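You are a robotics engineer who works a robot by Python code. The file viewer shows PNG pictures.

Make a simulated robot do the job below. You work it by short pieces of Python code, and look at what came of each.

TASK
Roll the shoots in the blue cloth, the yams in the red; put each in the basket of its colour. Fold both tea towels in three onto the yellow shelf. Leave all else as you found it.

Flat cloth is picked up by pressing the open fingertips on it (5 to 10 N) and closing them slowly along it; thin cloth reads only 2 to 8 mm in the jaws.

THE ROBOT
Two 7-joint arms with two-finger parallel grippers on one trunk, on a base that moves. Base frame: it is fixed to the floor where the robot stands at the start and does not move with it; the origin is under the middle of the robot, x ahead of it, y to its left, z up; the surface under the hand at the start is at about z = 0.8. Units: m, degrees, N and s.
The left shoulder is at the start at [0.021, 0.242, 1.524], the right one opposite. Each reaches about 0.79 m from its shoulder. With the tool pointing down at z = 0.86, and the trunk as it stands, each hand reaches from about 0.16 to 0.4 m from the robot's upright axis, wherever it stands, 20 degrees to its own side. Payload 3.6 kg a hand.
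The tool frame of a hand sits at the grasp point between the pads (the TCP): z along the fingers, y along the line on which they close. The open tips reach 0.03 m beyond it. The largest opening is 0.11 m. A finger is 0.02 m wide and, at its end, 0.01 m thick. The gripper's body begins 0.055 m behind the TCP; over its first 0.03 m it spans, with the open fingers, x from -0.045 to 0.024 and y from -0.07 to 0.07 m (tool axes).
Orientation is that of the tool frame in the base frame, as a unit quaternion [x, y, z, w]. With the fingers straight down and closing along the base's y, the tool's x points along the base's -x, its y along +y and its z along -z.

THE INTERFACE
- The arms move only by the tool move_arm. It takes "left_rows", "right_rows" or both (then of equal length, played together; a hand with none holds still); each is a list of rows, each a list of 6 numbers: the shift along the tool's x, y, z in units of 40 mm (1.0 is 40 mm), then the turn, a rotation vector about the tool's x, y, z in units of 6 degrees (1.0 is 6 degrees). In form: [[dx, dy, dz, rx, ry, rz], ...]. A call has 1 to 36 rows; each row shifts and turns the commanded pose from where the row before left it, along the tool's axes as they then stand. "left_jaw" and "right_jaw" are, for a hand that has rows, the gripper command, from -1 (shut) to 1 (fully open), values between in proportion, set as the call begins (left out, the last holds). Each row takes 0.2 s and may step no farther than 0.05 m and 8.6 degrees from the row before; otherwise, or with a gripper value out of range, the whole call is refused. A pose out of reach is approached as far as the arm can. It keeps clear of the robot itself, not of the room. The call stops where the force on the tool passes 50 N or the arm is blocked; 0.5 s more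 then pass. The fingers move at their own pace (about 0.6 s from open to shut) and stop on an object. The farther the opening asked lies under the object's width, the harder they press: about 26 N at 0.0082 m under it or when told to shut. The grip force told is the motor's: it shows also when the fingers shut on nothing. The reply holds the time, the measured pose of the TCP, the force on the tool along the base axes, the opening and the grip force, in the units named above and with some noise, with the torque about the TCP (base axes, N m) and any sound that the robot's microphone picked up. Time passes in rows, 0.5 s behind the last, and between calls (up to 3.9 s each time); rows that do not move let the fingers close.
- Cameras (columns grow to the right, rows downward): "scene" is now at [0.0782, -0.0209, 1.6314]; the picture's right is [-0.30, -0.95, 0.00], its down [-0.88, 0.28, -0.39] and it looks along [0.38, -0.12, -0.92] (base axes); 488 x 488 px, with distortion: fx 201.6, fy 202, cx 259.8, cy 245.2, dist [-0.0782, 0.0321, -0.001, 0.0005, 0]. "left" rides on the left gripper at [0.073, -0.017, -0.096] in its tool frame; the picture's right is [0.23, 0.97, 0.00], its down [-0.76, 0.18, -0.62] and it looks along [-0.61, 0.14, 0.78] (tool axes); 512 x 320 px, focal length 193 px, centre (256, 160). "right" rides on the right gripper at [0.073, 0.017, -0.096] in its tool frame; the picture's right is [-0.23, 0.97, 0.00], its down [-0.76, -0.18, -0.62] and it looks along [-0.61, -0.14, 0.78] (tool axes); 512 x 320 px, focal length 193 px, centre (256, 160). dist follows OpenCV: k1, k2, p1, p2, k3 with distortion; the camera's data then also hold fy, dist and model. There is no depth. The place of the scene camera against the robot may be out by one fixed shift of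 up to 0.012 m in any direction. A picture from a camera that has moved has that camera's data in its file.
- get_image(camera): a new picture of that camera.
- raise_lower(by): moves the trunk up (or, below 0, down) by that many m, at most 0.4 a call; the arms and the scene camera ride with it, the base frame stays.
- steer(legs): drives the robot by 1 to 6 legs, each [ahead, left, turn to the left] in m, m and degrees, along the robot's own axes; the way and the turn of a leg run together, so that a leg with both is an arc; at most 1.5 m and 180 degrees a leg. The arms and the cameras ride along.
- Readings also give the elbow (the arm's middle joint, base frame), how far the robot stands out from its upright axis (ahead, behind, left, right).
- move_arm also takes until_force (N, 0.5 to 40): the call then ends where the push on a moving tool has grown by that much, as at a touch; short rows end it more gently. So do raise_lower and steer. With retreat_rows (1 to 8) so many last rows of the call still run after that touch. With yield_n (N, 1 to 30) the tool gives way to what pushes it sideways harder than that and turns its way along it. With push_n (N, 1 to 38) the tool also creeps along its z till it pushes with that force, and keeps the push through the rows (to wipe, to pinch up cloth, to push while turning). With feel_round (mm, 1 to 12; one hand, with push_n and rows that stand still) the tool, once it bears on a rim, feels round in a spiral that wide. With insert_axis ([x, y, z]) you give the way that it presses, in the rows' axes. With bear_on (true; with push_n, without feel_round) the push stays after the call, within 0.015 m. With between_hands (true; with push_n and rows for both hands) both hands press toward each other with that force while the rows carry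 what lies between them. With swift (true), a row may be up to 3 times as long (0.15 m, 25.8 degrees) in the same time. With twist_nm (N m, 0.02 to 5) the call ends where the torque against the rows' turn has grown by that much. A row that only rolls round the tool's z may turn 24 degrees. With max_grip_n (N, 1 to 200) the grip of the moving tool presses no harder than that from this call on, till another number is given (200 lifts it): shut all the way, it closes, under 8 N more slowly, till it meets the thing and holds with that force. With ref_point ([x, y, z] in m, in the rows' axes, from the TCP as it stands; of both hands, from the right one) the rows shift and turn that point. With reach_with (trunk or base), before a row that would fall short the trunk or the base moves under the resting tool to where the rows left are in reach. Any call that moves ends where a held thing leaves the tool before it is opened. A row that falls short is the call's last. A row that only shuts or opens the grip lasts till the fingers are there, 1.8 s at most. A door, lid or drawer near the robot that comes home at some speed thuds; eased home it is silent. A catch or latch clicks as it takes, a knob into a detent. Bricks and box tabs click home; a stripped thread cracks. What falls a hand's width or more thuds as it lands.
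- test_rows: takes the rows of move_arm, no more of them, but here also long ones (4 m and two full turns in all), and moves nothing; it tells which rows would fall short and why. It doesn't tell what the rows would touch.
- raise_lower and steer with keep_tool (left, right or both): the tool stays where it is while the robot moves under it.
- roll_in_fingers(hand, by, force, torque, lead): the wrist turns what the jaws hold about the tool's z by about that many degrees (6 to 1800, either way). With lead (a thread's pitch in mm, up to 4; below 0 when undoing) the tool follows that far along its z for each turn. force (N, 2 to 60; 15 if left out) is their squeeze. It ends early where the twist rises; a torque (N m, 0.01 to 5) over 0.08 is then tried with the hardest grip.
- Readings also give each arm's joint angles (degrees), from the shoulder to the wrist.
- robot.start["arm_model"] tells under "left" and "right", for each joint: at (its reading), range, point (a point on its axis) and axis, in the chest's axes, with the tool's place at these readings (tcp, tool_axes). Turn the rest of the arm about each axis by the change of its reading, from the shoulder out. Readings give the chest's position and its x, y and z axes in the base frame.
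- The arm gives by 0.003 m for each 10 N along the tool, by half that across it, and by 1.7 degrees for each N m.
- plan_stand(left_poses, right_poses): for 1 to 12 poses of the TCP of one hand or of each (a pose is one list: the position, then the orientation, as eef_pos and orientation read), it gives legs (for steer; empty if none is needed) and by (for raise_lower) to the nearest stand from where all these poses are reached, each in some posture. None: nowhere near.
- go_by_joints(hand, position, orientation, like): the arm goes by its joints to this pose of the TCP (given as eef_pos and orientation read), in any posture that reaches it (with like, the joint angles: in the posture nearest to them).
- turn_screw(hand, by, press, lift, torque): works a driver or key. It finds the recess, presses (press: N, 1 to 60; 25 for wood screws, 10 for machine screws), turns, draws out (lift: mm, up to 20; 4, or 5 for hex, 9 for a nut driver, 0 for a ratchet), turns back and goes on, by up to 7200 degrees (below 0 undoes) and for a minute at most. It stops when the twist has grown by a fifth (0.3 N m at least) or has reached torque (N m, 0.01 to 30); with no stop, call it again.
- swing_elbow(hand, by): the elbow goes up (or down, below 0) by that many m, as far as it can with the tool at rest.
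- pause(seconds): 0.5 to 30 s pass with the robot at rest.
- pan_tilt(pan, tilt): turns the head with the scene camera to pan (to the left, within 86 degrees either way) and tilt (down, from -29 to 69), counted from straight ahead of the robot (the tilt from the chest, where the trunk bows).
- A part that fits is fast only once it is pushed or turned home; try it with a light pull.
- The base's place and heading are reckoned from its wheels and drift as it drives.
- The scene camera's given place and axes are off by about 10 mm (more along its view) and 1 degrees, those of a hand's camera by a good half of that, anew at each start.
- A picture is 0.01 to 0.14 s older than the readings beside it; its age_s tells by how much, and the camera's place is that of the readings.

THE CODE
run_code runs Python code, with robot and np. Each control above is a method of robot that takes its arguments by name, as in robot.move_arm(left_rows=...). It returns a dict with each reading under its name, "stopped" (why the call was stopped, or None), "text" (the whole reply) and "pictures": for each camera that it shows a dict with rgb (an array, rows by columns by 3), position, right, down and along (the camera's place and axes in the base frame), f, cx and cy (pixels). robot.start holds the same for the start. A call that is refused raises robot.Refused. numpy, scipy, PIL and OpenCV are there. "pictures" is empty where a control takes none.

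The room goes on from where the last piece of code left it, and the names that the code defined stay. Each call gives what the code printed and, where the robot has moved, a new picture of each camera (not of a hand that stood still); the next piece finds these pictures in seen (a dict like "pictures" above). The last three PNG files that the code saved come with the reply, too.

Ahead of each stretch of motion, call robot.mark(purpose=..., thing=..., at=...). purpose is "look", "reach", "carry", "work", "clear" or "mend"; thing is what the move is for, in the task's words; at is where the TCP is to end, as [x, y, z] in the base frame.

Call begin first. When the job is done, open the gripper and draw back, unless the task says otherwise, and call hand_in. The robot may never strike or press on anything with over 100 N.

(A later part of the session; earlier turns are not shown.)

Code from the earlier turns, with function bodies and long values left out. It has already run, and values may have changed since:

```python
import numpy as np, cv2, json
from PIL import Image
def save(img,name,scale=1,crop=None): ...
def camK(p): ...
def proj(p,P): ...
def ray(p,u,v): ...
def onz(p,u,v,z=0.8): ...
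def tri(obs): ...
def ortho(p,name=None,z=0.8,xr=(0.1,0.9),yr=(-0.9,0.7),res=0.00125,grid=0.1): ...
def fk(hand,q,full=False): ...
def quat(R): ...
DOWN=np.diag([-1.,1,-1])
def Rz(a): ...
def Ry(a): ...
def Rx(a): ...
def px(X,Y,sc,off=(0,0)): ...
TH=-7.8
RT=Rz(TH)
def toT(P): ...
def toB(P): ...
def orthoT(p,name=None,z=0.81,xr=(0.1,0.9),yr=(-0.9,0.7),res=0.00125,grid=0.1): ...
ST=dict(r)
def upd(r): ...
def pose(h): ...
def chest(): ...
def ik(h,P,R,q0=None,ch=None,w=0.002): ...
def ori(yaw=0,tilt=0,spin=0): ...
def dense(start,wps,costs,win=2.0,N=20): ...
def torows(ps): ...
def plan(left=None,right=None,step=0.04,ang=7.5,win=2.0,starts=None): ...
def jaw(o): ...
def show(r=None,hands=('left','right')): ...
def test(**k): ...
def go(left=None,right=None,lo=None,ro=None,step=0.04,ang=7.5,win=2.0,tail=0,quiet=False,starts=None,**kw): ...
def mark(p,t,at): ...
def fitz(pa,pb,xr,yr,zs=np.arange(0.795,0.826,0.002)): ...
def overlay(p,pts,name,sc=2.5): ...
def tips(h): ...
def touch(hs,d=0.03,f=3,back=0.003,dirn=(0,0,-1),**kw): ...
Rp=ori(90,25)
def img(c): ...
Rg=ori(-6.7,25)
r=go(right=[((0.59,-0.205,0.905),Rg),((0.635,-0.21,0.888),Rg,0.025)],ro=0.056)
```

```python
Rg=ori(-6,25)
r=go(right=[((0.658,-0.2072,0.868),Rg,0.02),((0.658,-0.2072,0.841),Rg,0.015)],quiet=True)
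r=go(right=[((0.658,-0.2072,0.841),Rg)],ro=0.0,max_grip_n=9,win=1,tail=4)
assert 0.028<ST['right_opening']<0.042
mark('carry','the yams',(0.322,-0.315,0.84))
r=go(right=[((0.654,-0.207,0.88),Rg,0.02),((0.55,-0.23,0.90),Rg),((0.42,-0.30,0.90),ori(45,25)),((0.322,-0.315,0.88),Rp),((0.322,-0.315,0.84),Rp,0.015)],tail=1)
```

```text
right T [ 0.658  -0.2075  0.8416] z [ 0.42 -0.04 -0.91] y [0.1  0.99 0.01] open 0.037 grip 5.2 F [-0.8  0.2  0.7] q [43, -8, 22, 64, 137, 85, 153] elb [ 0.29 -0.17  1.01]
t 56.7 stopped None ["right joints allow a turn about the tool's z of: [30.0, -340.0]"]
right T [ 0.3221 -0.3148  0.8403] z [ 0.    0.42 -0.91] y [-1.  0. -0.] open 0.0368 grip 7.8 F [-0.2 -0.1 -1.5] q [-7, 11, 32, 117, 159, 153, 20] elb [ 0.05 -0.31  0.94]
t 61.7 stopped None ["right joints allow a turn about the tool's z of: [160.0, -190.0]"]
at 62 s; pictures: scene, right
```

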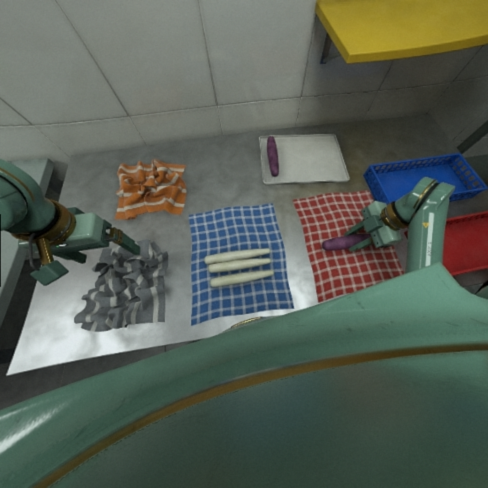

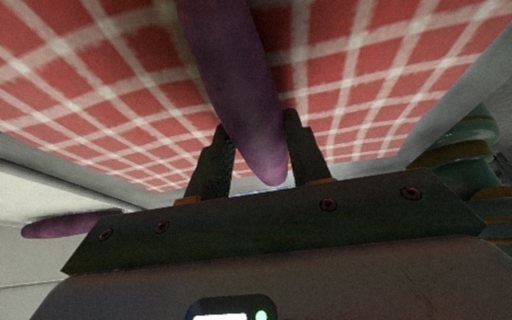

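```python
r=go(right=[((0.322,-0.315,0.837),Rp)],win=1)
mark('clear','the yams',(0.322,-0.315,0.89))
r=go(right=[((0.322,-0.315,0.837),Rp)],ro=0.052,win=1,tail=1,quiet=True)
Rg=ori(-5.5,25)
mark('reach','the yams',(0.672,-0.142,0.841))
r=go(right=[((0.322,-0.318,0.895),Rp,0.025),((0.46,-0.24,0.915),ori(35,25)),((0.60,-0.138,0.905),Rg),((0.648,-0.140,0.888),Rg,0.025)])
orthoT(img('right'),'a.png',0.822,(0.54,0.82),(-0.25,-0.05),0.0004,0.02)
```

```text
right T [ 0.3214 -0.3148  0.8387] z [ 0.    0.42 -0.91] y [-1.  0. -0.] open 0.0368 grip 7.6 F [-0.3 -0.1  3.3] q [-7, 10, 32, 116, 159, 152, 20] elb [ 0.05 -0.31  0.94]
t 62.4 stopped None ["right joints allow a turn about the tool's z of: [160.0, -190.0]"]
right T [ 0.4656 -0.2348  0.9133] z [ 0.34  0.23 -0.91] y [-0.56  0.83  0.  ] open 0.0518 grip 0.0 F [-0.   0.2  0.4] q [17, -9, 24, 120, 131, 143, 76] elb [ 0.17 -0.19  0.94]
t 66.0 stopped None ["right hand out of reach, approached as far as the arm can: row 12 (row 12: the arm would meet the robot's body; short by 0.018 m and 5.0 degrees)", "right joints allow a turn about the tool's z of: [0.0, -280.0]"]
at 66 s; pictures: scene, right, a.png
```

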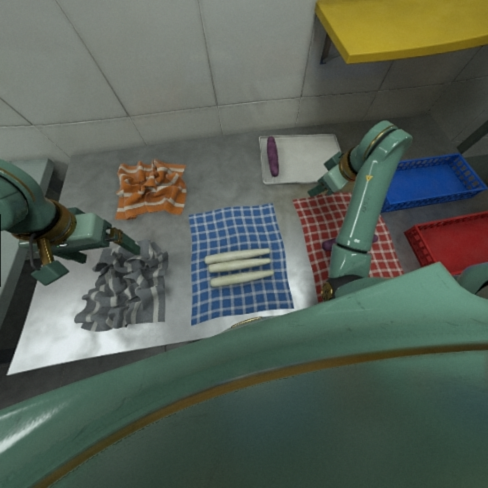

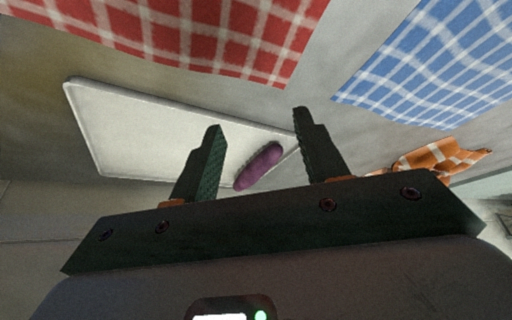

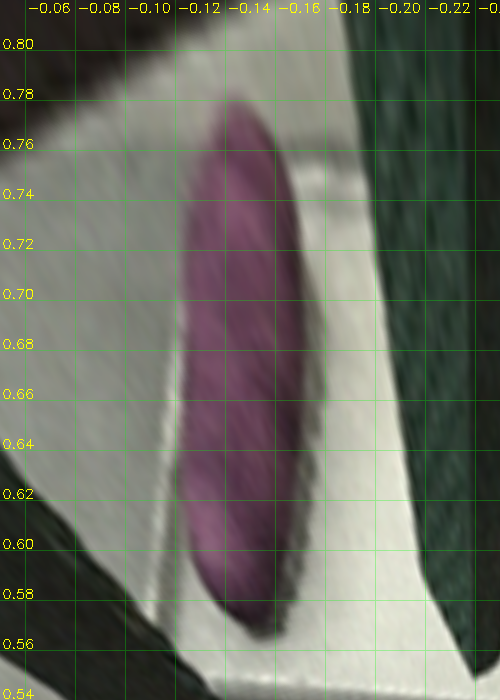

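```python
ps=test(right=[((0.60,-0.138,0.905),Rg),((0.648,-0.140,0.888),Rg,0.025)])
ps=test(right=[((0.56,-0.23,0.905),ori(10,25)),((0.62,-0.145,0.90),Rg),((0.648,-0.140,0.888),Rg,0.025),((0.672,-0.142,0.841),Rg)])
```

```text
10 rows: every row is in reach
11 rows: every row is in reach
at 66 s; pictures: scene
```

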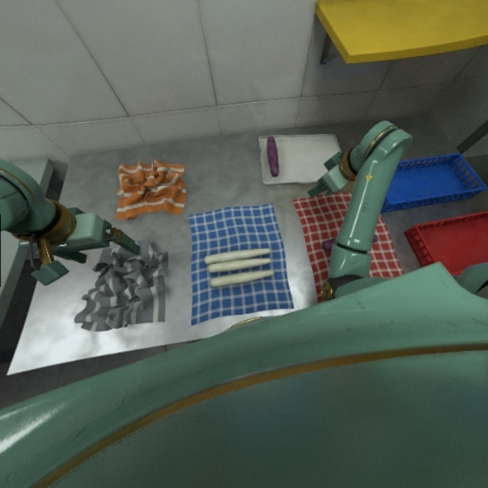

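```python
r=go(right=[((0.56,-0.21,0.905),ori(10,25)),((0.62,-0.145,0.90),Rg),((0.648,-0.140,0.888),Rg,0.025)])
orthoT(img('right'),'a.png',0.822,(0.54,0.82),(-0.25,-0.05),0.0004,0.02)
```

```text
right T [ 0.6476 -0.1393  0.8886] z [ 0.42 -0.04 -0.91] y [ 0.09  1.   -0.  ] open 0.0518 grip 0.2 F [0.1 0.1 0.1] q [42, -13, 13, 71, 130, 96, 156] elb [ 0.28 -0.14  1.01]
t 68.6 stopped None ["right joints allow a turn about the tool's z of: [20.0, -350.0]"]
at 69 s; pictures: scene, right, a.png
```

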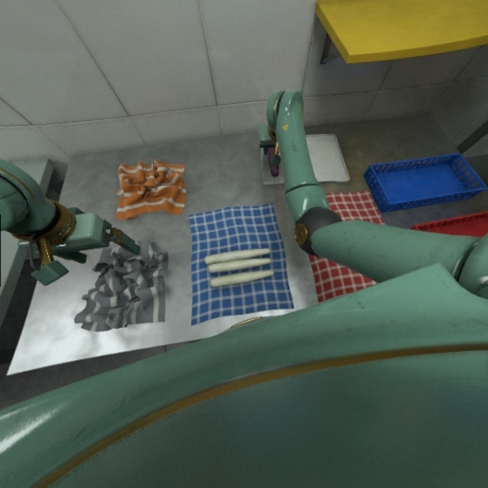

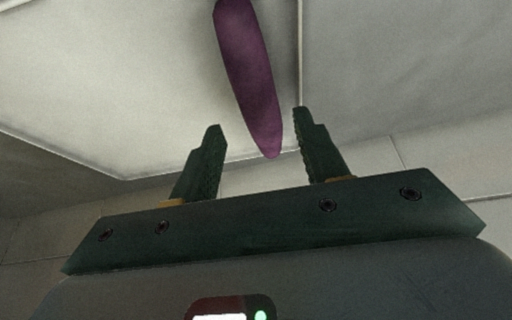

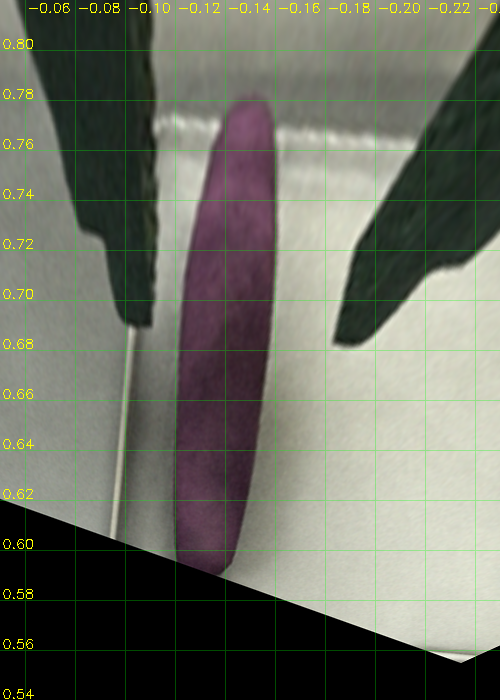

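```python
Rg=ori(-6,25)
r=go(right=[((0.675,-0.1405,0.868),Rg,0.02),((0.675,-0.1405,0.841),Rg,0.015)],quiet=True)
r=go(right=[((0.675,-0.1405,0.841),Rg)],ro=0.0,max_grip_n=9,win=1,tail=5)
assert 0.028<ST['right_opening']<0.042
W=[((0.671,-0.1405,0.88),Rg,0.02),((0.56,-0.24,0.90),Rg),((0.42,-0.33,0.90),ori(45,25)),((0.271,-0.315,0.89),Rp),((0.271,-0.315,0.839),Rp,0.015)]
ps=plan(right=W);t=robot.test_rows(right_rows=torows(ps['right']));print(t['text'])
if 'every row' in t['text']:
    mark('carry','the yams',(0.271,-0.315,0.839))
    r=go(right=W,tail=1)
```

```text
right T [ 0.6754 -0.1398  0.8408] z [ 0.42 -0.05 -0.91] y [ 0.11  0.99 -0.01] open 0.0351 grip 8.0 F [-0.2  0.1  0.2] q [48, -11, 18, 52, 134, 79, 166] elb [ 0.31 -0.15  1.03]
t 71.7 stopped None ["right joints allow a turn about the tool's z of: [10.0, -350.0]"]
every row is in reach
right T [ 0.2711 -0.317   0.839 ] z [ 0.    0.42 -0.91] y [-1.  0. -0.] open 0.0351 grip 7.5 F [-0.2  0.2 -1.2] q [-16, 8, 36, 123, 163, 151, 19] elb [ 0.01 -0.3   0.95]
t 76.9 stopped None ["right joints allow a turn about the tool's z of: [170.0, -190.0]"]
at 77 s; pictures: scene, right
```

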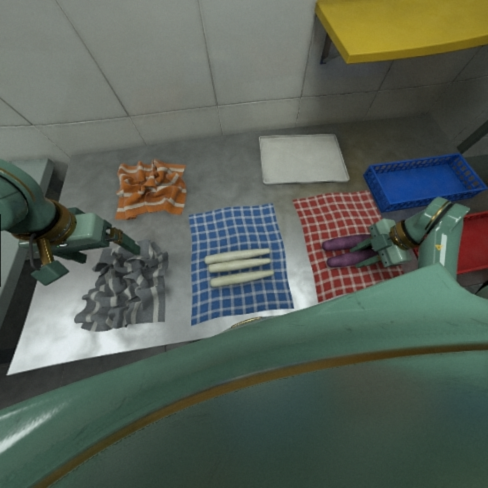

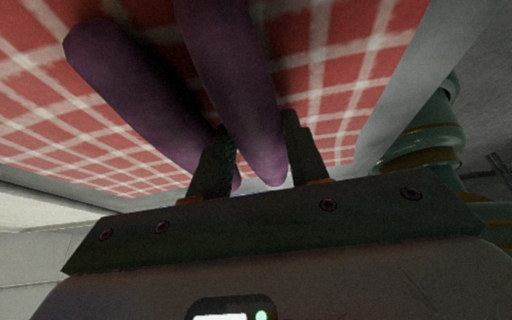

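```python
r=go(right=[((0.271,-0.316,0.837),Rp)],win=1,quiet=True)
mark('clear','the yams',(0.28,-0.27,0.91))
r=go(right=[((0.269,-0.316,0.8375),Rp)],ro=0.042,win=1,tail=1,quiet=True)
r=go(right=[((0.268,-0.316,0.89),Rp,0.02),((0.29,-0.24,0.91),ori(90,15))])
def base(): 
    x,y,h=ST['robot x, y, heading'];return toT([x,y,0])[:2].round(4),round(h-TH,2)
def leg_to(u,v,hd=0.):
    x,y,h=ST['robot x, y, heading'];d=Rz(-h)@(toB([u,v,0])-np.array([x,y,0]));t=TH+hd-h;a=np.radians(t)
    if abs(a)>1e-3:
        M=np.array([[np.sin(a),-(1-np.cos(a))],[1-np.cos(a),np.sin(a)]])/a;d[:2]=np.linalg.solve(M,d[:2])
    return [float(d[0]),float(d[1]),float(t)]
mark('reach','the blue cloth',(0.19,-0.06,0.9))
L=leg_to(-0.09,0.028);print(L)
r=upd(robot.steer(legs=[L]));show(r);print(base())
```

```text
right T [ 0.2903 -0.2403  0.9095] z [-0.01  0.26 -0.97] y [-1.    0.    0.01] open 0.0421 grip 0.1 F [-0.1  0.2  0.2] q [-12, 20, 12, 140, 148, 165, 40] elb [ 0.04 -0.35  0.96]
t 79.9 stopped None ["right joints allow a turn about the tool's z of: [130.0, -220.0]"]
[-0.09220528257043036, 0.03610021743374848, -7.8]
left T [0.2742 0.2826 0.9697] z [ 0.01  0.   -1.  ] y [0.13 0.99 0.  ] open 0.11 grip 0.1 F [-0.3 -0.1  0. ] q [99, 60, -112, 127, 106, -88, 87] elb [0.14 0.53 1.24]
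right T [ 0.1616 -0.247   0.9093] z [ 0.03  0.26 -0.96] y [-0.99  0.14  0.01] open 0.0421 grip 0.0 F [-0.2  0.2  0.3] q [-12, 20, 13, 140, 149, 165, 40] elb [-0.1  -0.32  0.96]
t 81.6 stopped None []
(array([-0.0946,  0.0309]), -0.2)
at 82 s; pictures: scene, right, left
```

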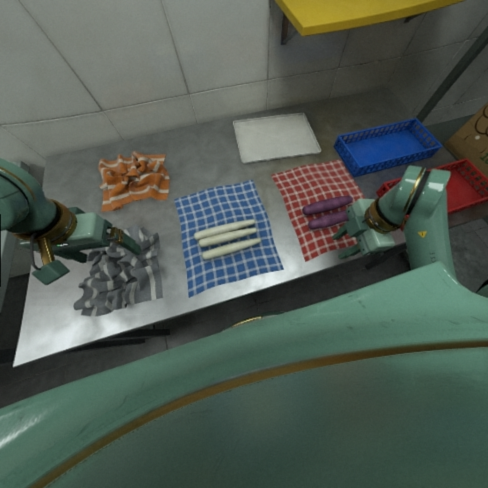

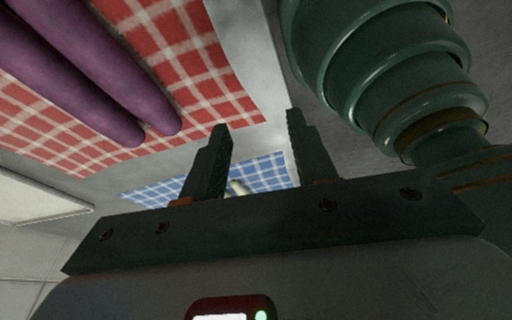

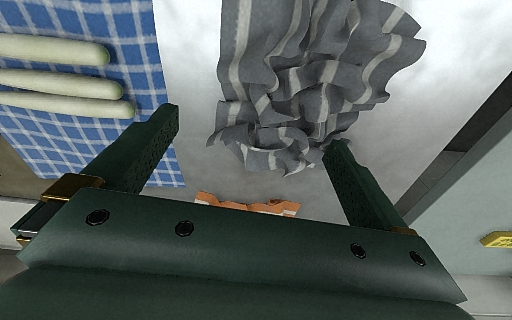

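```python
P5=dict(seen)
a=orthoT(P5['scene'],None,0.803,(0.1,0.65),(-0.9,0.25),0.0009,0.05);b=orthoT(P5['scene'],None,0.817,(0.1,0.65),(-0.9,0.25),0.0009,0.05)
Image.fromarray(np.vstack([a,b])).save('a.png')
orthoT(P5['left'],'b.png',0.803,(0.1,0.55),(-0.15,0.55),0.0007,0.05)
def oriP(h,pitch=0,lean=0):
    "jaws close along u; pitch>0: fingers point away from the robot; lean>0: fingers point to the middle"
    return RT@Ry(-pitch)@Rz(-90 if h=='left' else 90)@Ry(-lean)@DOWN
for h,v in(('left',0.118),('right',-0.055)):
    q=None
    for u,z,pt in[(0.19,0.90,0),(0.19,0.831,0),(0.24,0.89,0),(0.34,0.87,-30),(0.36,0.85,-45),(0.475,0.831,0),(0.40,0.95,0),(0.25,0.87,30),(0.22,0.84,45)]:
        q,e,ea,pts=ik(h,toB((u,v,z)),oriP(h,pt,0),q);print(h,u,z,pt,q.round(0),round(e,3),round(ea,1),toT(pts[3]).round(2))
```

```text
left 0.19 0.9 0 [  84.   27. -113.  128.   91.  -90.   43.] 0.0 0.0 [0.25 0.39 1.17]
left 0.19 0.831 0 [  75.   26. -116.  120.   80.  -85.   39.] 0.0 0.0 [0.23 0.38 1.13]
left 0.24 0.89 0 [  84.   27. -111.  119.   93.  -87.   32.] 0.0 0.0 [0.24 0.39 1.17]
left 0.34 0.87 -30 [  75.   14.  -96.   65.  136. -110.   -4.] 0.0 0.0 [0.25 0.32 1.13]
left 0.36 0.85 -45 [  70.   -9.  -91.   11.  148. -136.  -18.] 0.004 1.1 [0.24 0.19 1.11]
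left 0.475 0.831 0 [ 74.   5. -95.  43. 104. -83. -25.] 0.0 0.0 [0.25 0.27 1.13]
left 0.4 0.95 0 [  90.   22. -101.   87.  113.  -92.    3.] 0.0 0.0 [0.26 0.36 1.21]
left 0.25 0.87 30 [  68.   28. -110.  127.   57. -110.   54.] 0.0 0.0 [0.21 0.39 1.1 ]
left 0.22 0.84 45 [  57.   25. -117.  124.   36. -123.   66.] 0.0 0.0 [0.18 0.38 1.05]
right 0.19 0.9 0 [ 30.  22. -58. 128. 143. 163.  90.] 0.0 0.0 [ 0.1  -0.3   0.98]
right 0.19 0.831 0 [ 16.  18. -51. 119. 144. 143.  92.] 0.0 0.0 [ 0.03 -0.29  0.95]
right 0.24 0.89 0 [ 31.  19. -53. 119. 150. 155.  89.] 0.0 0.0 [ 0.11 -0.29  0.98]
right 0.34 0.87 -30 [ 51.   6. -47.  64. 163. 161.  62.] 0.0 0.0 [ 0.2  -0.22  1.04]
right 0.36 0.85 -45 [ 65. -12. -36.  11. 163. 146.  51.] 0.005 1.2 [ 0.24 -0.13  1.11]
right 0.475 0.831 0 [ 53.  -8. -25.  43. 158. 109.  77.] 0.0 0.0 [ 0.21 -0.16  1.05]
right 0.4 0.95 0 [ 54.  11. -47.  87. 163. 147.  80.] 0.0 0.0 [ 0.21 -0.25  1.05]
right 0.25 0.87 30 [ 19.  23. -60. 126. 135. 121. 111.] 0.0 0.0 [ 0.05 -0.31  0.96]
right 0.22 0.84 45 [ 11.  27. -69. 124. 119. 103. 130.] 0.0 0.0 [-0.   -0.33  0.95]
at 82 s; pictures: a.png, b.png
```

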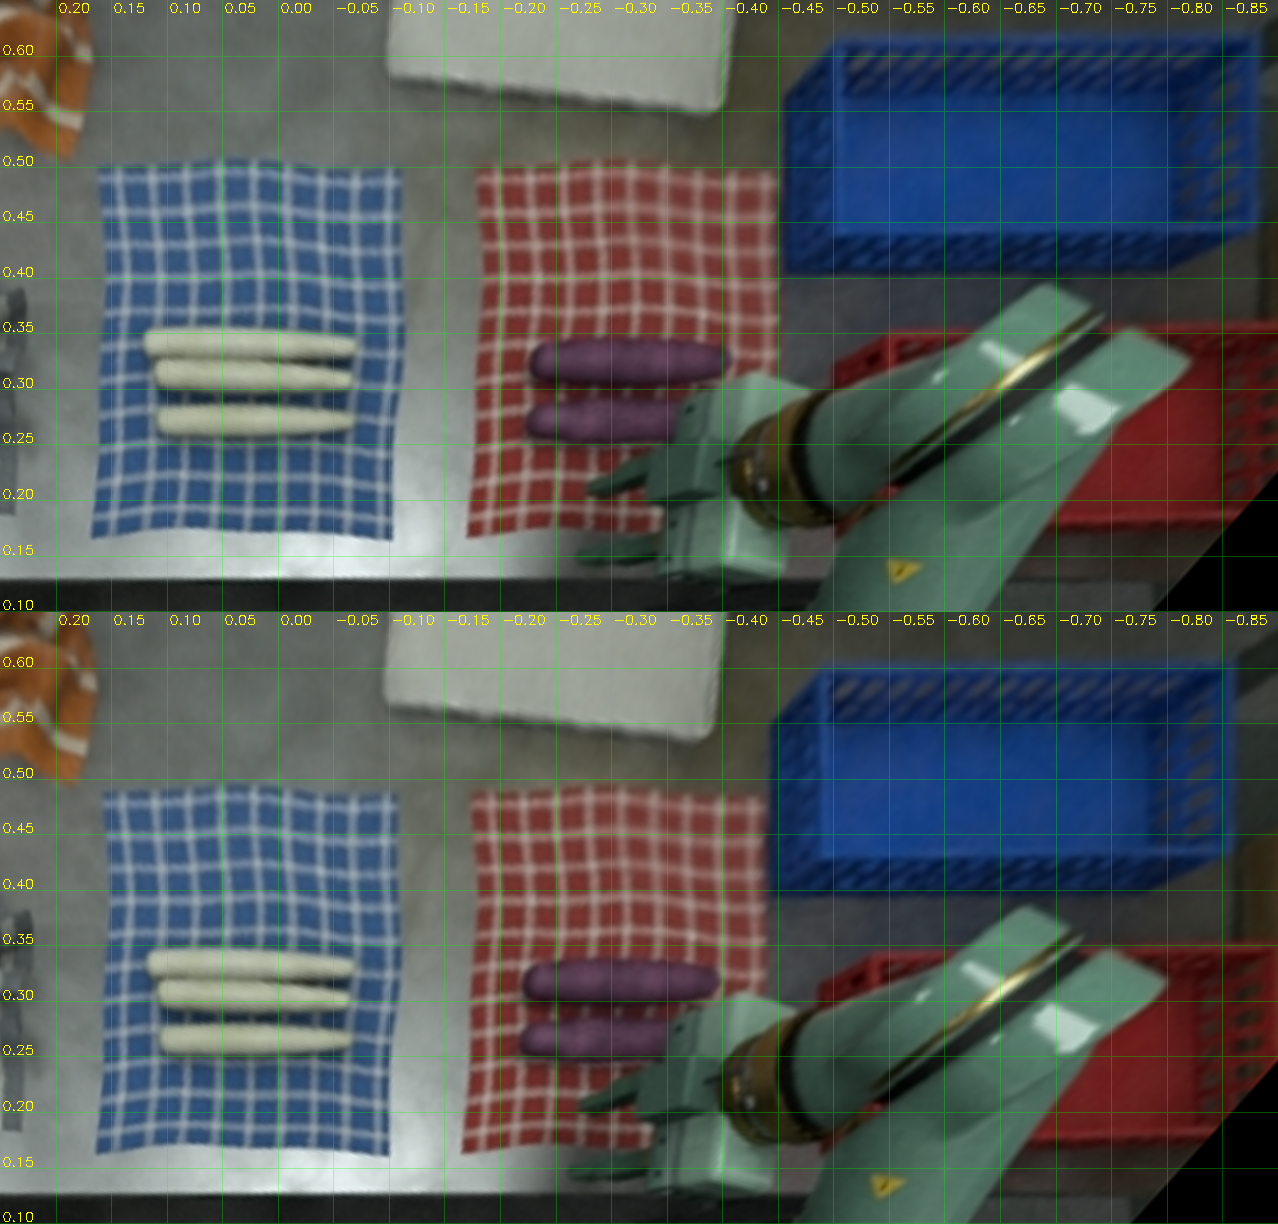

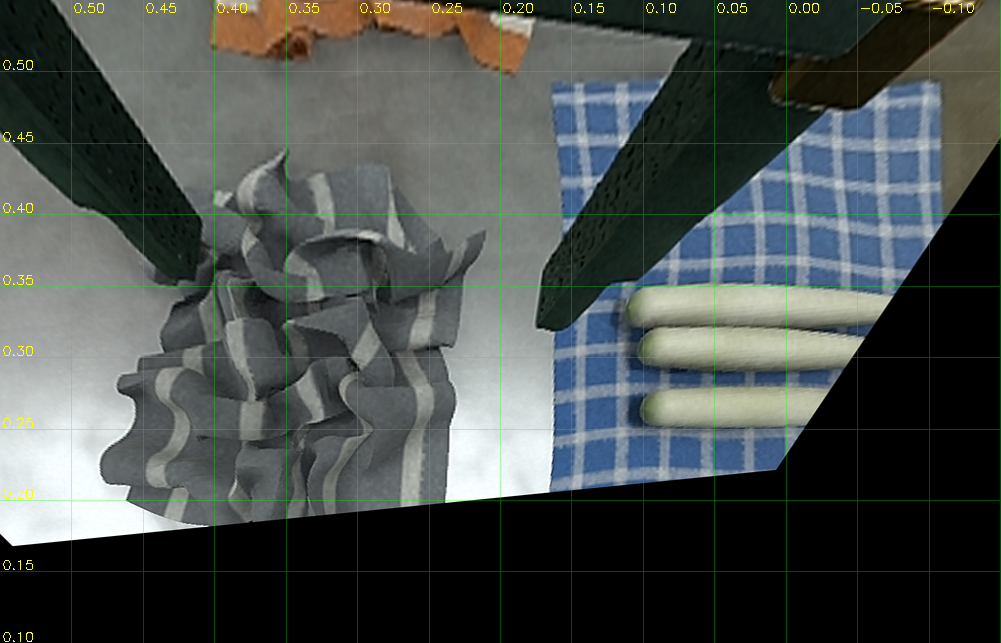

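```python
c,C=chest()
def fkB(h,q):
    c,C=chest();p,A,pts,_=fk(h,q,True);return C@p+c,C@A,(C@pts.T).T+c
q0=np.array(ST['right_joint angles'])
for tgt,seed in[((0.20,-0.10,0.96),[84,27,-113,128,91,-90,43]),((0.20,-0.10,0.96),[50,30,-70,128,60,-130,20]),((0.24,-0.16,1.0),[70,35,-90,128,80,-110,20])]:
    q1,e,ea,pts=ik('right',toB(tgt),oriP('right',0,10),seed);print(q1.round(0),e,ea)
    for t in np.linspace(0,1,9):
        p,A,pts=fkB('right',q0+(q1-q0)*t);print('  ',toT(p).round(2),toT(A[:,2]).round(2),'wrist',toT(pts[5]).round(2),'elb',toT(pts[3]).round(2))
```

```text
[  89.   46. -106.  139.   94.  -83.   29.] 3.3025424800567284e-06 0.001405544086059165
   [ 0.16 -0.25  0.91] [ 0.03  0.26 -0.96] wrist [ 0.16 -0.3   1.09] elb [-0.1  -0.32  0.96]
   [ 0.28 -0.27  0.95] [ 0.47 -0.12 -0.87] wrist [ 0.19 -0.25  1.12] elb [-0.03 -0.33  0.95]
   [ 0.37 -0.24  1.07] [ 0.89 -0.23 -0.4 ] wrist [ 0.2  -0.2   1.14] elb [ 0.03 -0.34  0.97]
   [ 0.39 -0.16  1.21] [0.98 0.01 0.22] wrist [ 0.21 -0.16  1.16] elb [ 0.08 -0.35  0.99]
   [ 0.33 -0.04  1.29] [0.66 0.46 0.6 ] wrist [ 0.2  -0.13  1.17] elb [ 0.13 -0.36  1.02]
   [0.22 0.05 1.27] [0.14 0.86 0.49] wrist [ 0.2  -0.11  1.17] elb [ 0.16 -0.37  1.06]
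   [0.15 0.08 1.16] [-0.25  0.97 -0.04] wrist [ 0.19 -0.1   1.17] elb [ 0.19 -0.39  1.11]
   [0.14 0.02 1.03] [-0.28  0.7  -0.66] wrist [ 0.19 -0.11  1.16] elb [ 0.2  -0.4   1.16]
   [ 0.2  -0.1   0.96] [-0.    0.17 -0.98] wrist [ 0.2  -0.13  1.15] elb [ 0.2  -0.42  1.21]
[  52.   44.  -67.  139.  103. -117.   34.] 5.303793107983985e-06 0.001586830821195077
   [ 0.16 -0.25  0.91] [ 0.03  0.26 -0.96] wrist [ 0.16 -0.3   1.09] elb [-0.1  -0.32  0.96]
   [ 0.27 -0.3   0.94] [ 0.46 -0.18 -0.87] wrist [ 0.18 -0.26  1.11] elb [-0.06 -0.33  0.96]
   [ 0.36 -0.29  1.05] [ 0.87 -0.32 -0.38] wrist [ 0.19 -0.23  1.12] elb [-0.02 -0.34  0.96]
   [ 0.39 -0.22  1.18] [ 0.97 -0.08  0.23] wrist [ 0.2  -0.2   1.14] elb [ 0.02 -0.36  0.97]
   [ 0.34 -0.1   1.26] [0.69 0.4  0.6 ] wrist [ 0.21 -0.18  1.15] elb [ 0.06 -0.37  0.99]
   [0.24 0.   1.25] [0.2  0.85 0.49] wrist [ 0.21 -0.16  1.15] elb [ 0.09 -0.38  1.01]
   [0.17 0.04 1.15] [-0.2   0.98 -0.03] wrist [ 0.2  -0.14  1.15] elb [ 0.11 -0.39  1.03]
   [ 0.15 -0.    1.03] [-0.28  0.71 -0.65] wrist [ 0.2  -0.14  1.15] elb [ 0.13 -0.4   1.06]
   [ 0.2  -0.1   0.96] [-0.    0.17 -0.98] wrist [ 0.2  -0.13  1.15] elb [ 0.15 -0.41  1.08]
[ 75.  59. -80. 135. 110. -99.  15.] 4.202199725092036e-06 0.0012993489029746175
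   [ 0.16 -0.25  0.91] [ 0.03  0.26 -0.96] wrist [ 0.16 -0.3   1.09] elb [-0.1  -0.32  0.96]
   [ 0.28 -0.29  0.95] [ 0.47 -0.16 -0.87] wrist [ 0.19 -0.26  1.12] elb [-0.04 -0.34  0.96]
   [ 0.37 -0.28  1.07] [ 0.88 -0.29 -0.39] wrist [ 0.21 -0.23  1.14] elb [ 0.01 -0.36  0.97]
   [ 0.4  -0.21  1.2 ] [ 0.98 -0.05  0.21] wrist [ 0.22 -0.2   1.16] elb [ 0.06 -0.38  1.  ]
   [ 0.36 -0.1   1.28] [0.71 0.42 0.56] wrist [ 0.22 -0.18  1.17] elb [ 0.09 -0.4   1.03]
   [ 0.28 -0.01  1.26] [0.27 0.86 0.44] wrist [ 0.23 -0.17  1.18] elb [ 0.12 -0.41  1.06]
   [0.22 0.02 1.17] [-0.08  0.99 -0.08] wrist [ 0.23 -0.17  1.18] elb [ 0.14 -0.43  1.11]
   [ 0.2  -0.04  1.06] [-0.16  0.73 -0.66] wrist [ 0.23 -0.18  1.19] elb [ 0.14 -0.45  1.15]
   [ 0.24 -0.16  1.  ] [-0.    0.17 -0.98] wrist [ 0.24 -0.19  1.19] elb [ 0.14 -0.46  1.18]
at 82 s; pictures: none, as the robot has not moved
```

```python
mark('reach','the blue cloth',(0.20,-0.10,0.96))
try:
    r=upd(robot.go_by_joints(hand='right',position=[float(x) for x in toB((0.21,-0.10,0.95))],orientation=[float(x) for x in quat(oriP('right',0,10))],like=[80,35,-103,132,92,-88,33]));show(r)
except robot.Refused as e: print('refused',e)
```

```text
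left T [0.2739 0.2828 0.9698] z [ 0.01  0.   -1.  ] y [0.13 0.99 0.  ] open 0.11 grip 0.1 F [-0.5 -0.2  0. ] q [99, 60, -112, 127, 106, -88, 87] elb [0.14 0.53 1.24]
right T [ 0.21   -0.0998  0.95  ] z [-0.    0.17 -0.98] y [-1.  0.  0.] open 0.0421 grip 0.2 F [-0.3  0.3  0.3] q [92, 45, -110, 136, 92, -78, 26] elb [ 0.2  -0.41  1.22]
t 87.2 stopped None []
at 87 s; pictures: scene, right
```

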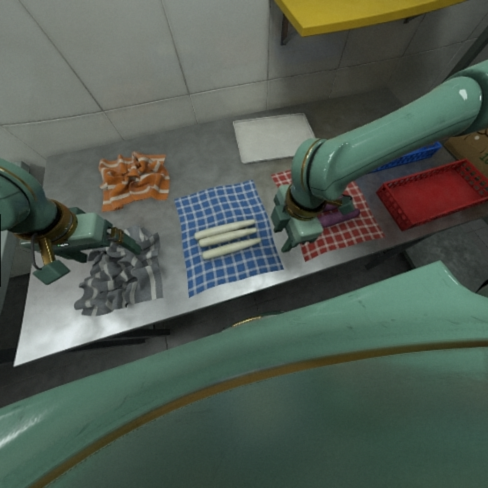

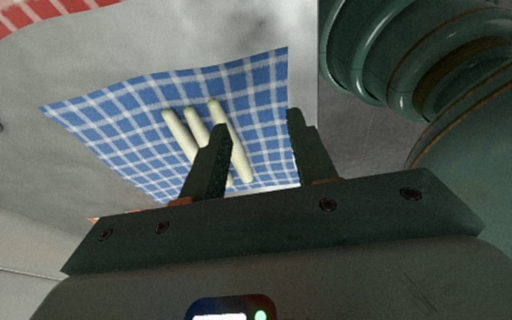

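```python
mark('reach','the blue cloth',(0.192,-0.068,0.86))
WL=[((0.192,0.134,0.87),oriP('left'))];WR=[((0.192,-0.068,0.87),oriP('right'))]
ps=plan(left=WL,right=WR);t=robot.test_rows(left_rows=torows(ps['left']),right_rows=torows(ps['right']));print(t['text'])
if 'every row' in t['text']:
    r=go(left=WL,right=WR,lo=0.036,ro=0.036)
    a=orthoT(img('left'),None,0.803,(0.12,0.36),(-0.12,0.2),0.0005,0.02);b=orthoT(img('right'),None,0.803,(0.12,0.36),(-0.12,0.2),0.0005,0.02)
    Image.fromarray(np.hstack([a,b])).save('a.png')
```

```text
every row is in reach
left T [0.1913 0.1333 0.8701] z [-0.  0. -1.] y [ 1. -0. -0.] open 0.036 grip 0.0 F [-0.3  0.1  0.1] q [80, 29, -115, 126, 85, -88, 40] elb [0.23 0.4  1.16]
right T [ 0.1921 -0.0688  0.8698] z [ 0.  0. -1.] y [-1.  0. -0.] open 0.036 grip 0.0 F [0.1 0.1 0.3] q [83, 28, -117, 126, 84, -84, 40] elb [ 0.24 -0.33  1.17]
t 90.2 stopped None ["left joints allow a turn about the tool's z of: [210.0, -130.0]", "right joints allow a turn about the tool's z of: [130.0, -210.0]"]
at 90 s; pictures: scene, right, left, a.png
```

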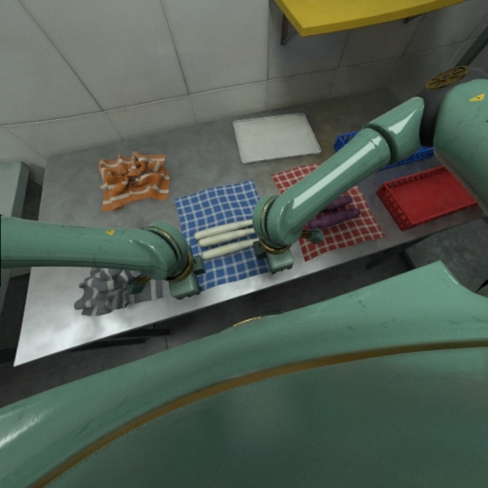

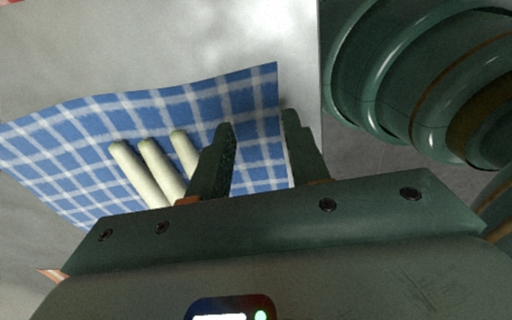

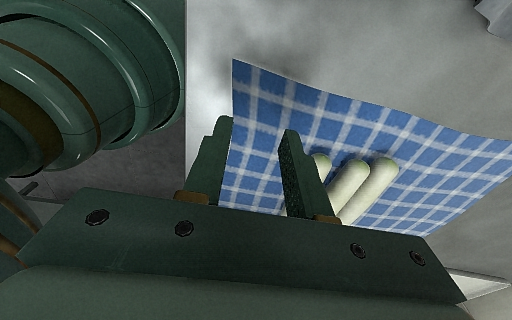

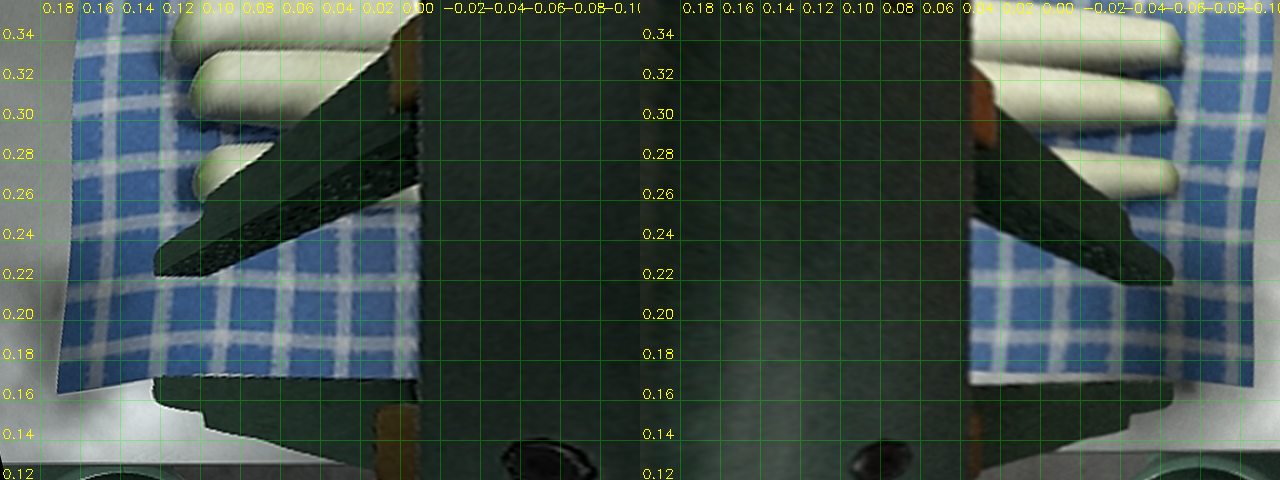

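```python
r=go(left=[((0.194,0.135,0.837),oriP('left'),0.02)],right=[((0.196,-0.068,0.837),oriP('right'),0.02)])
Z=[[0.]*6]
mark('work','the blue cloth',(0.21,-0.068,0.831))
r=upd(robot.move_arm(left_rows=Z*5,right_rows=Z*5,push_n=7));show(r)
def shiftrows(h,d,n):
    p,R=pose(h);v=R.T@toB(d)/n/0.04;v[2]=0
    return [[float(x) for x in np.r_[v,0,0,0]]]*n
r=upd(robot.move_arm(left_rows=shiftrows('left',(0.014,0,0),4)+Z*3,right_rows=shiftrows('right',(0.014,0,0),4)+Z*3,left_jaw=-1,right_jaw=-1,push_n=7,max_grip_n=20));show(r)
```

```text
left T [0.1944 0.1352 0.8369] z [ 0.   -0.01 -1.  ] y [1. 0. 0.] open 0.036 grip 0.0 F [-0.6  0.   0.2] q [76, 30, -116, 122, 79, -84, 36] elb [0.23 0.4  1.14]
right T [ 0.196  -0.0683  0.8372] z [-0.  0. -1.] y [-1.  0.  0.] open 0.036 grip 0.1 F [ 0.2  0.2 -0.1] q [78, 27, -118, 121, 80, -82, 37] elb [ 0.23 -0.33  1.14]
t 91.4 stopped None ["left joints allow a turn about the tool's z of: [220.0, -140.0]", "right joints allow a turn about the tool's z of: [130.0, -220.0]"]
left T [0.1946 0.1354 0.8313] z [-0.   -0.01 -1.  ] y [ 1. -0. -0.] open 0.0358 grip 0.1 F [0.1 0.8 7.2] q [75, 29, -116, 120, 79, -84, 35] elb [0.22 0.4  1.13]
right T [ 0.1963 -0.0681  0.831 ] z [ 0.  0. -1.] y [-1.  0. -0.] open 0.036 grip 0.0 F [-0.6 -1.4  7.6] q [78, 27, -118, 120, 79, -82, 37] elb [ 0.23 -0.33  1.14]
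t 92.8 stopped None ["left joints allow a turn about the tool's z of: [220.0, -140.0]", "right joints allow a turn about the tool's z of: [140.0, -220.0]"]
left T [0.2081 0.1347 0.8311] z [ 0. -0. -1.] y [ 1. -0.  0.] open 0.002 grip 25.4 F [-1.1  0.4  6.4] q [76, 29, -115, 118, 80, -83, 33] elb [0.23 0.4  1.14]
right T [ 0.209  -0.067   0.8312] z [-0.    0.01 -1.  ] y [-1. -0.  0.] open 0.002 grip 25.9 F [-1.3  1.4  6.8] q [78, 27, -117, 117, 80, -80, 34] elb [ 0.23 -0.33  1.14]
t 94.5 stopped None ["left joints allow a turn about the tool's z of: [210.0, -140.0]", "right joints allow a turn about the tool's z of: [140.0, -210.0]"]
at 94 s; pictures: scene, right, left
```

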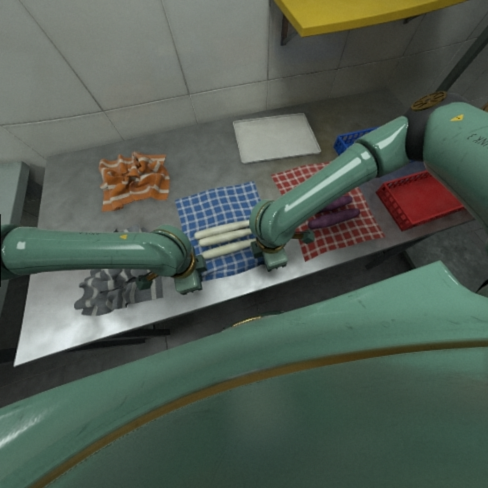

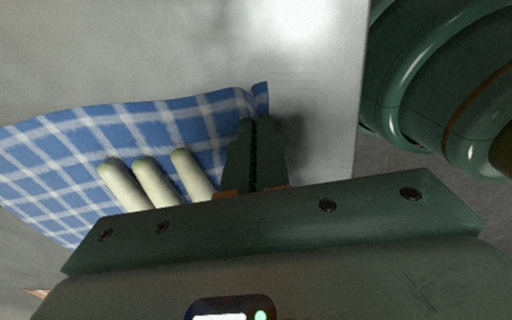

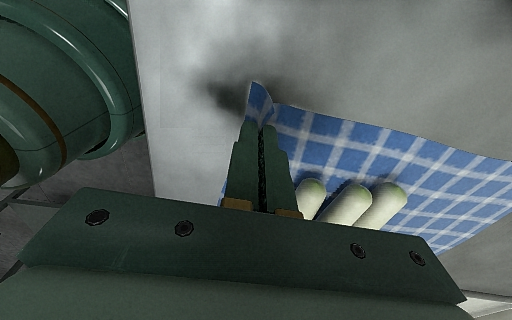

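```python
def zoom2(name='a.png',crop=(150,40,380,220),sc=3,cams=('left','right')):
    ims=[cv2.resize(np.ascontiguousarray(img(c)['rgb'][crop[1]:crop[3],crop[0]:crop[2]]),None,fx=sc,fy=sc,interpolation=cv2.INTER_CUBIC) for c in cams]
    Image.fromarray(np.hstack(ims)).save(name)
zoom2('a.png')
mark('work','the blue cloth',(0.245,-0.067,0.875))
r=go(left=[((0.212,0.135,0.848),oriP('left'),0.015),((0.245,0.135,0.875),oriP('left',-10),0.02)],right=[((0.213,-0.067,0.848),oriP('right'),0.015),((0.245,-0.067,0.875),oriP('right',-10),0.02)])
zoom2('b.png')
```

```text
left T [0.2459 0.1352 0.8724] z [-0.17 -0.   -0.98] y [ 0.98  0.   -0.17] open 0.002 grip 25.7 F [-0.7 -0.7 -0.5] q [83, 29, -110, 110, 104, -84, 18] elb [0.24 0.4  1.17]
right T [ 0.246  -0.0674  0.8727] z [-0.17 -0.01 -0.99] y [-0.99 -0.    0.17] open 0.002 grip 26.2 F [-0.1  1.6 -0.2] q [85, 27, -113, 110, 104, -82, 18] elb [ 0.24 -0.33  1.18]
t 96.1 stopped None ["left joints allow a turn about the tool's z of: [190.0, -160.0]", "right joints allow a turn about the tool's z of: [170.0, -190.0]"]
at 96 s; pictures: scene, right, left, a.png, b.png
```

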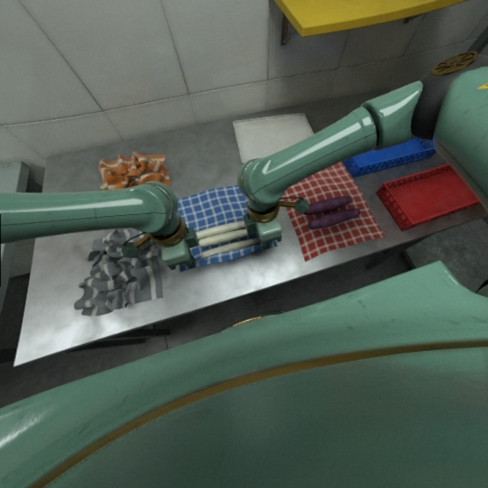

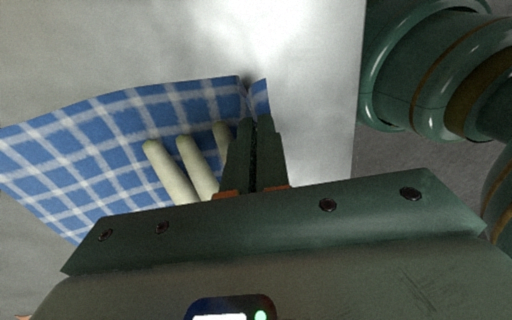

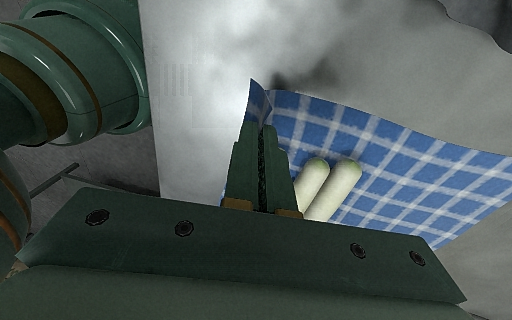

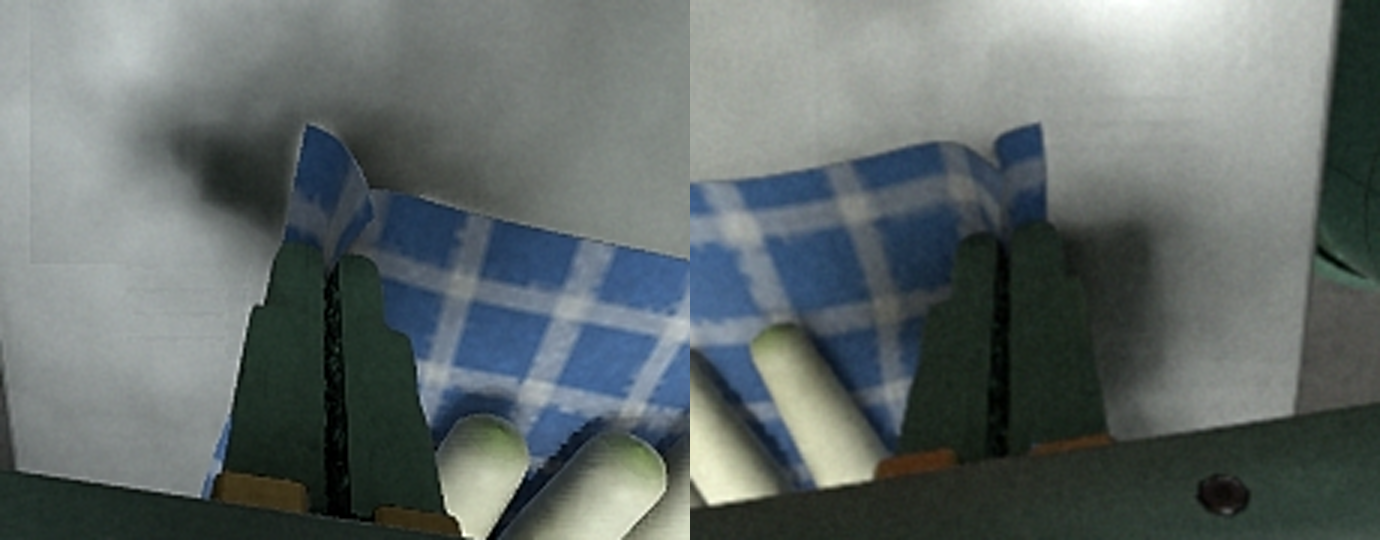

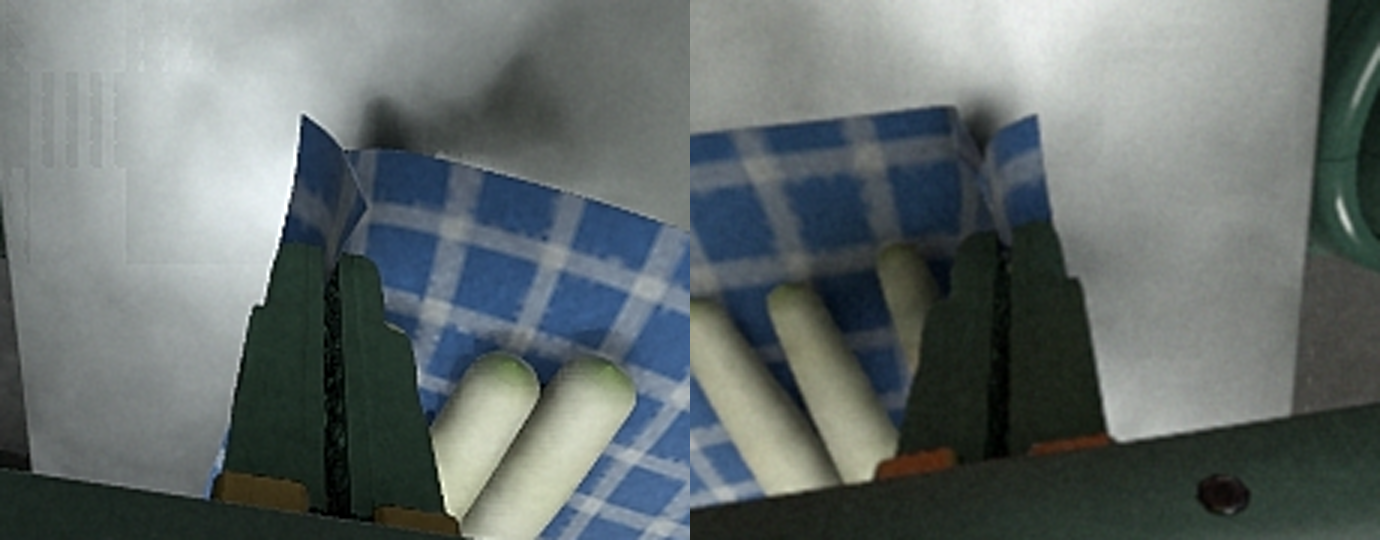

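```python
def tipw(h,u,v,z,pitch=0,lean=0,step=0.02):
    R=oriP(h,pitch,lean);return (np.array([u,v,z])-0.03*toT(R[:,2]),R,step)
path=[(0.275,0.848,-22),(0.305,0.843,-33),(0.325,0.836,-38)]
WL=[tipw('left',u,0.134,z,p) for u,z,p in path];WR=[tipw('right',u,-0.066,z,p) for u,z,p in path]
def ok(**k):
    ps=plan(**k);t=robot.test_rows(**{h+'_rows':torows(p) for h,p in ps.items()})['text']
    if 'every row' not in t: print('TEST:',t)
    return 'every row' in t
mark('work','the blue cloth',WR[-1][0])
if ok(left=WL,right=WR):
    r=go(left=WL,right=WR,ang=5)
    zoom2('a.png',(100,10,420,220),2)
    save(img('scene')['rgb'],'b.png',6,(160,160,310,310))
```

```text
left T [0.3431 0.1344 0.8599] z [-0.61 -0.   -0.79] y [ 0.79 -0.   -0.61] open 0.002 grip 25.6 F [-1.4  0.3 -1.6] q [77, 10, -106, 52, 150, -113, -13] elb [0.26 0.3  1.14]
right T [ 0.3432 -0.0657  0.8597] z [-0.62  0.01 -0.79] y [-0.79 -0.    0.62] open 0.002 grip 25.9 F [-0.2  0.7 -0.6] q [78, 8, -107, 50, 151, -112, -14] elb [ 0.26 -0.23  1.14]
t 98.3 stopped None ["left joints allow a turn about the tool's z of: [190.0, -190.0]", "right joints allow a turn about the tool's z of: [190.0, -190.0]"]
at 98 s; pictures: scene, right, left, a.png, b.png
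```

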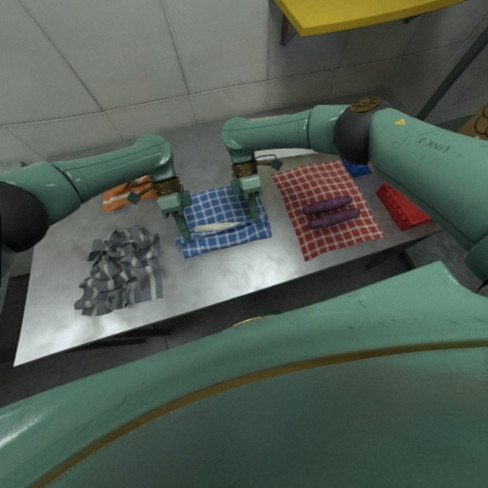

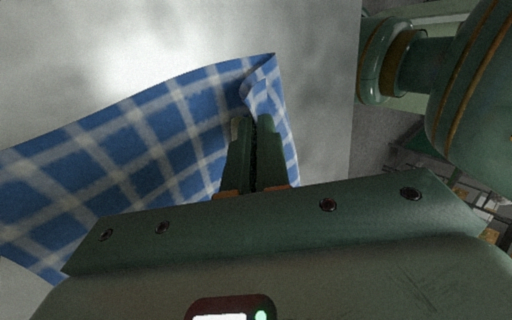

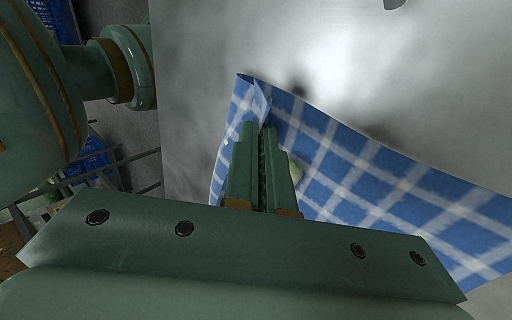

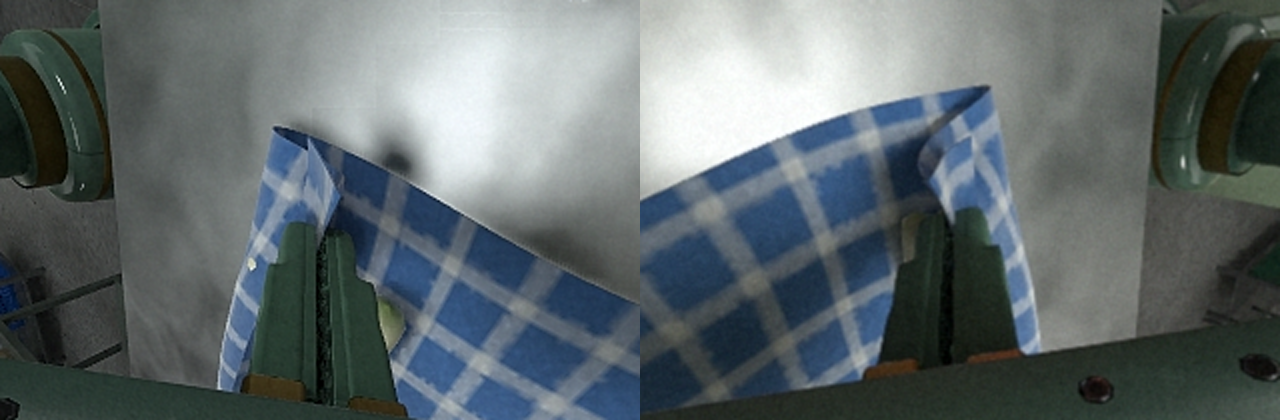

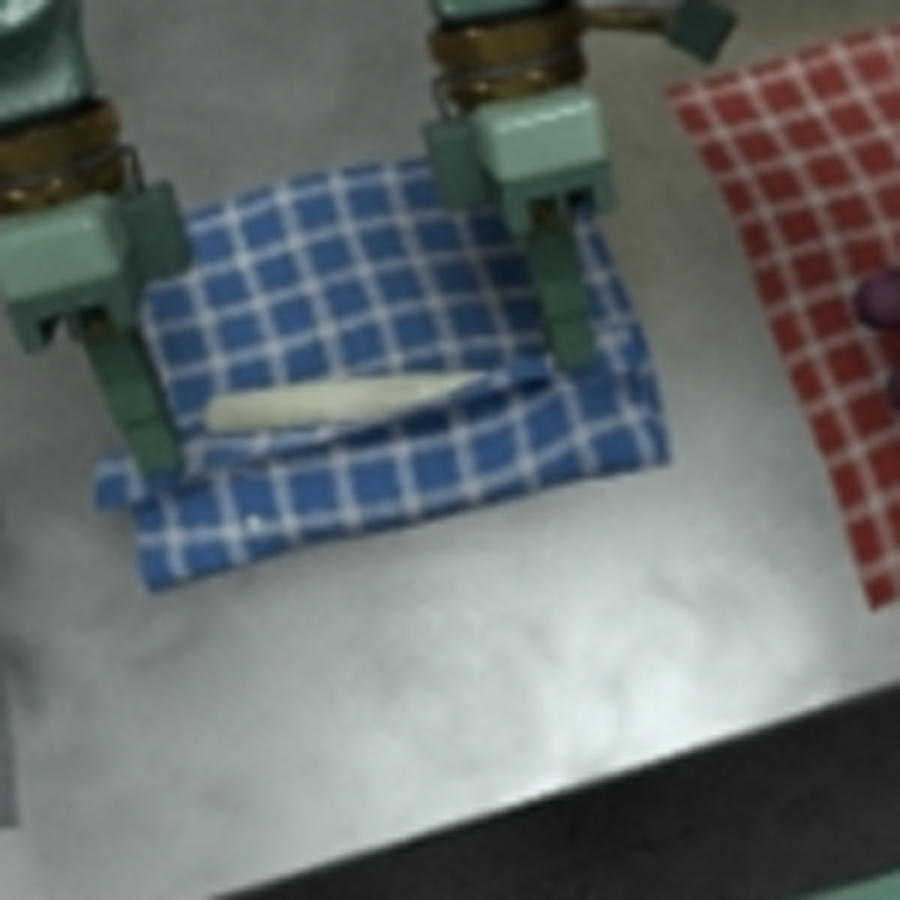

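```python
def avg(c,n=4):
    ps=[img(c) for _ in range(n)];p=dict(ps[0]);p['rgb']=np.mean([x['rgb'] for x in ps],0).astype(np.uint8);return p
S=avg('scene')
a=orthoT(S,None,0.82,(0.2,0.53),(-0.15,0.2),0.0006,0.02);
Image.fromarray(a).save('a.png')
a=orthoT(img('left'),None,0.803,(0.2,0.53),(-0.15,0.2),0.0006,0.02);b=orthoT(img('right'),None,0.803,(0.2,0.53),(-0.15,0.2),0.0006,0.02)
Image.fromarray(np.hstack([a,b])).save('b.png')
```

```text
at 98 s; pictures: a.png, b.png
```

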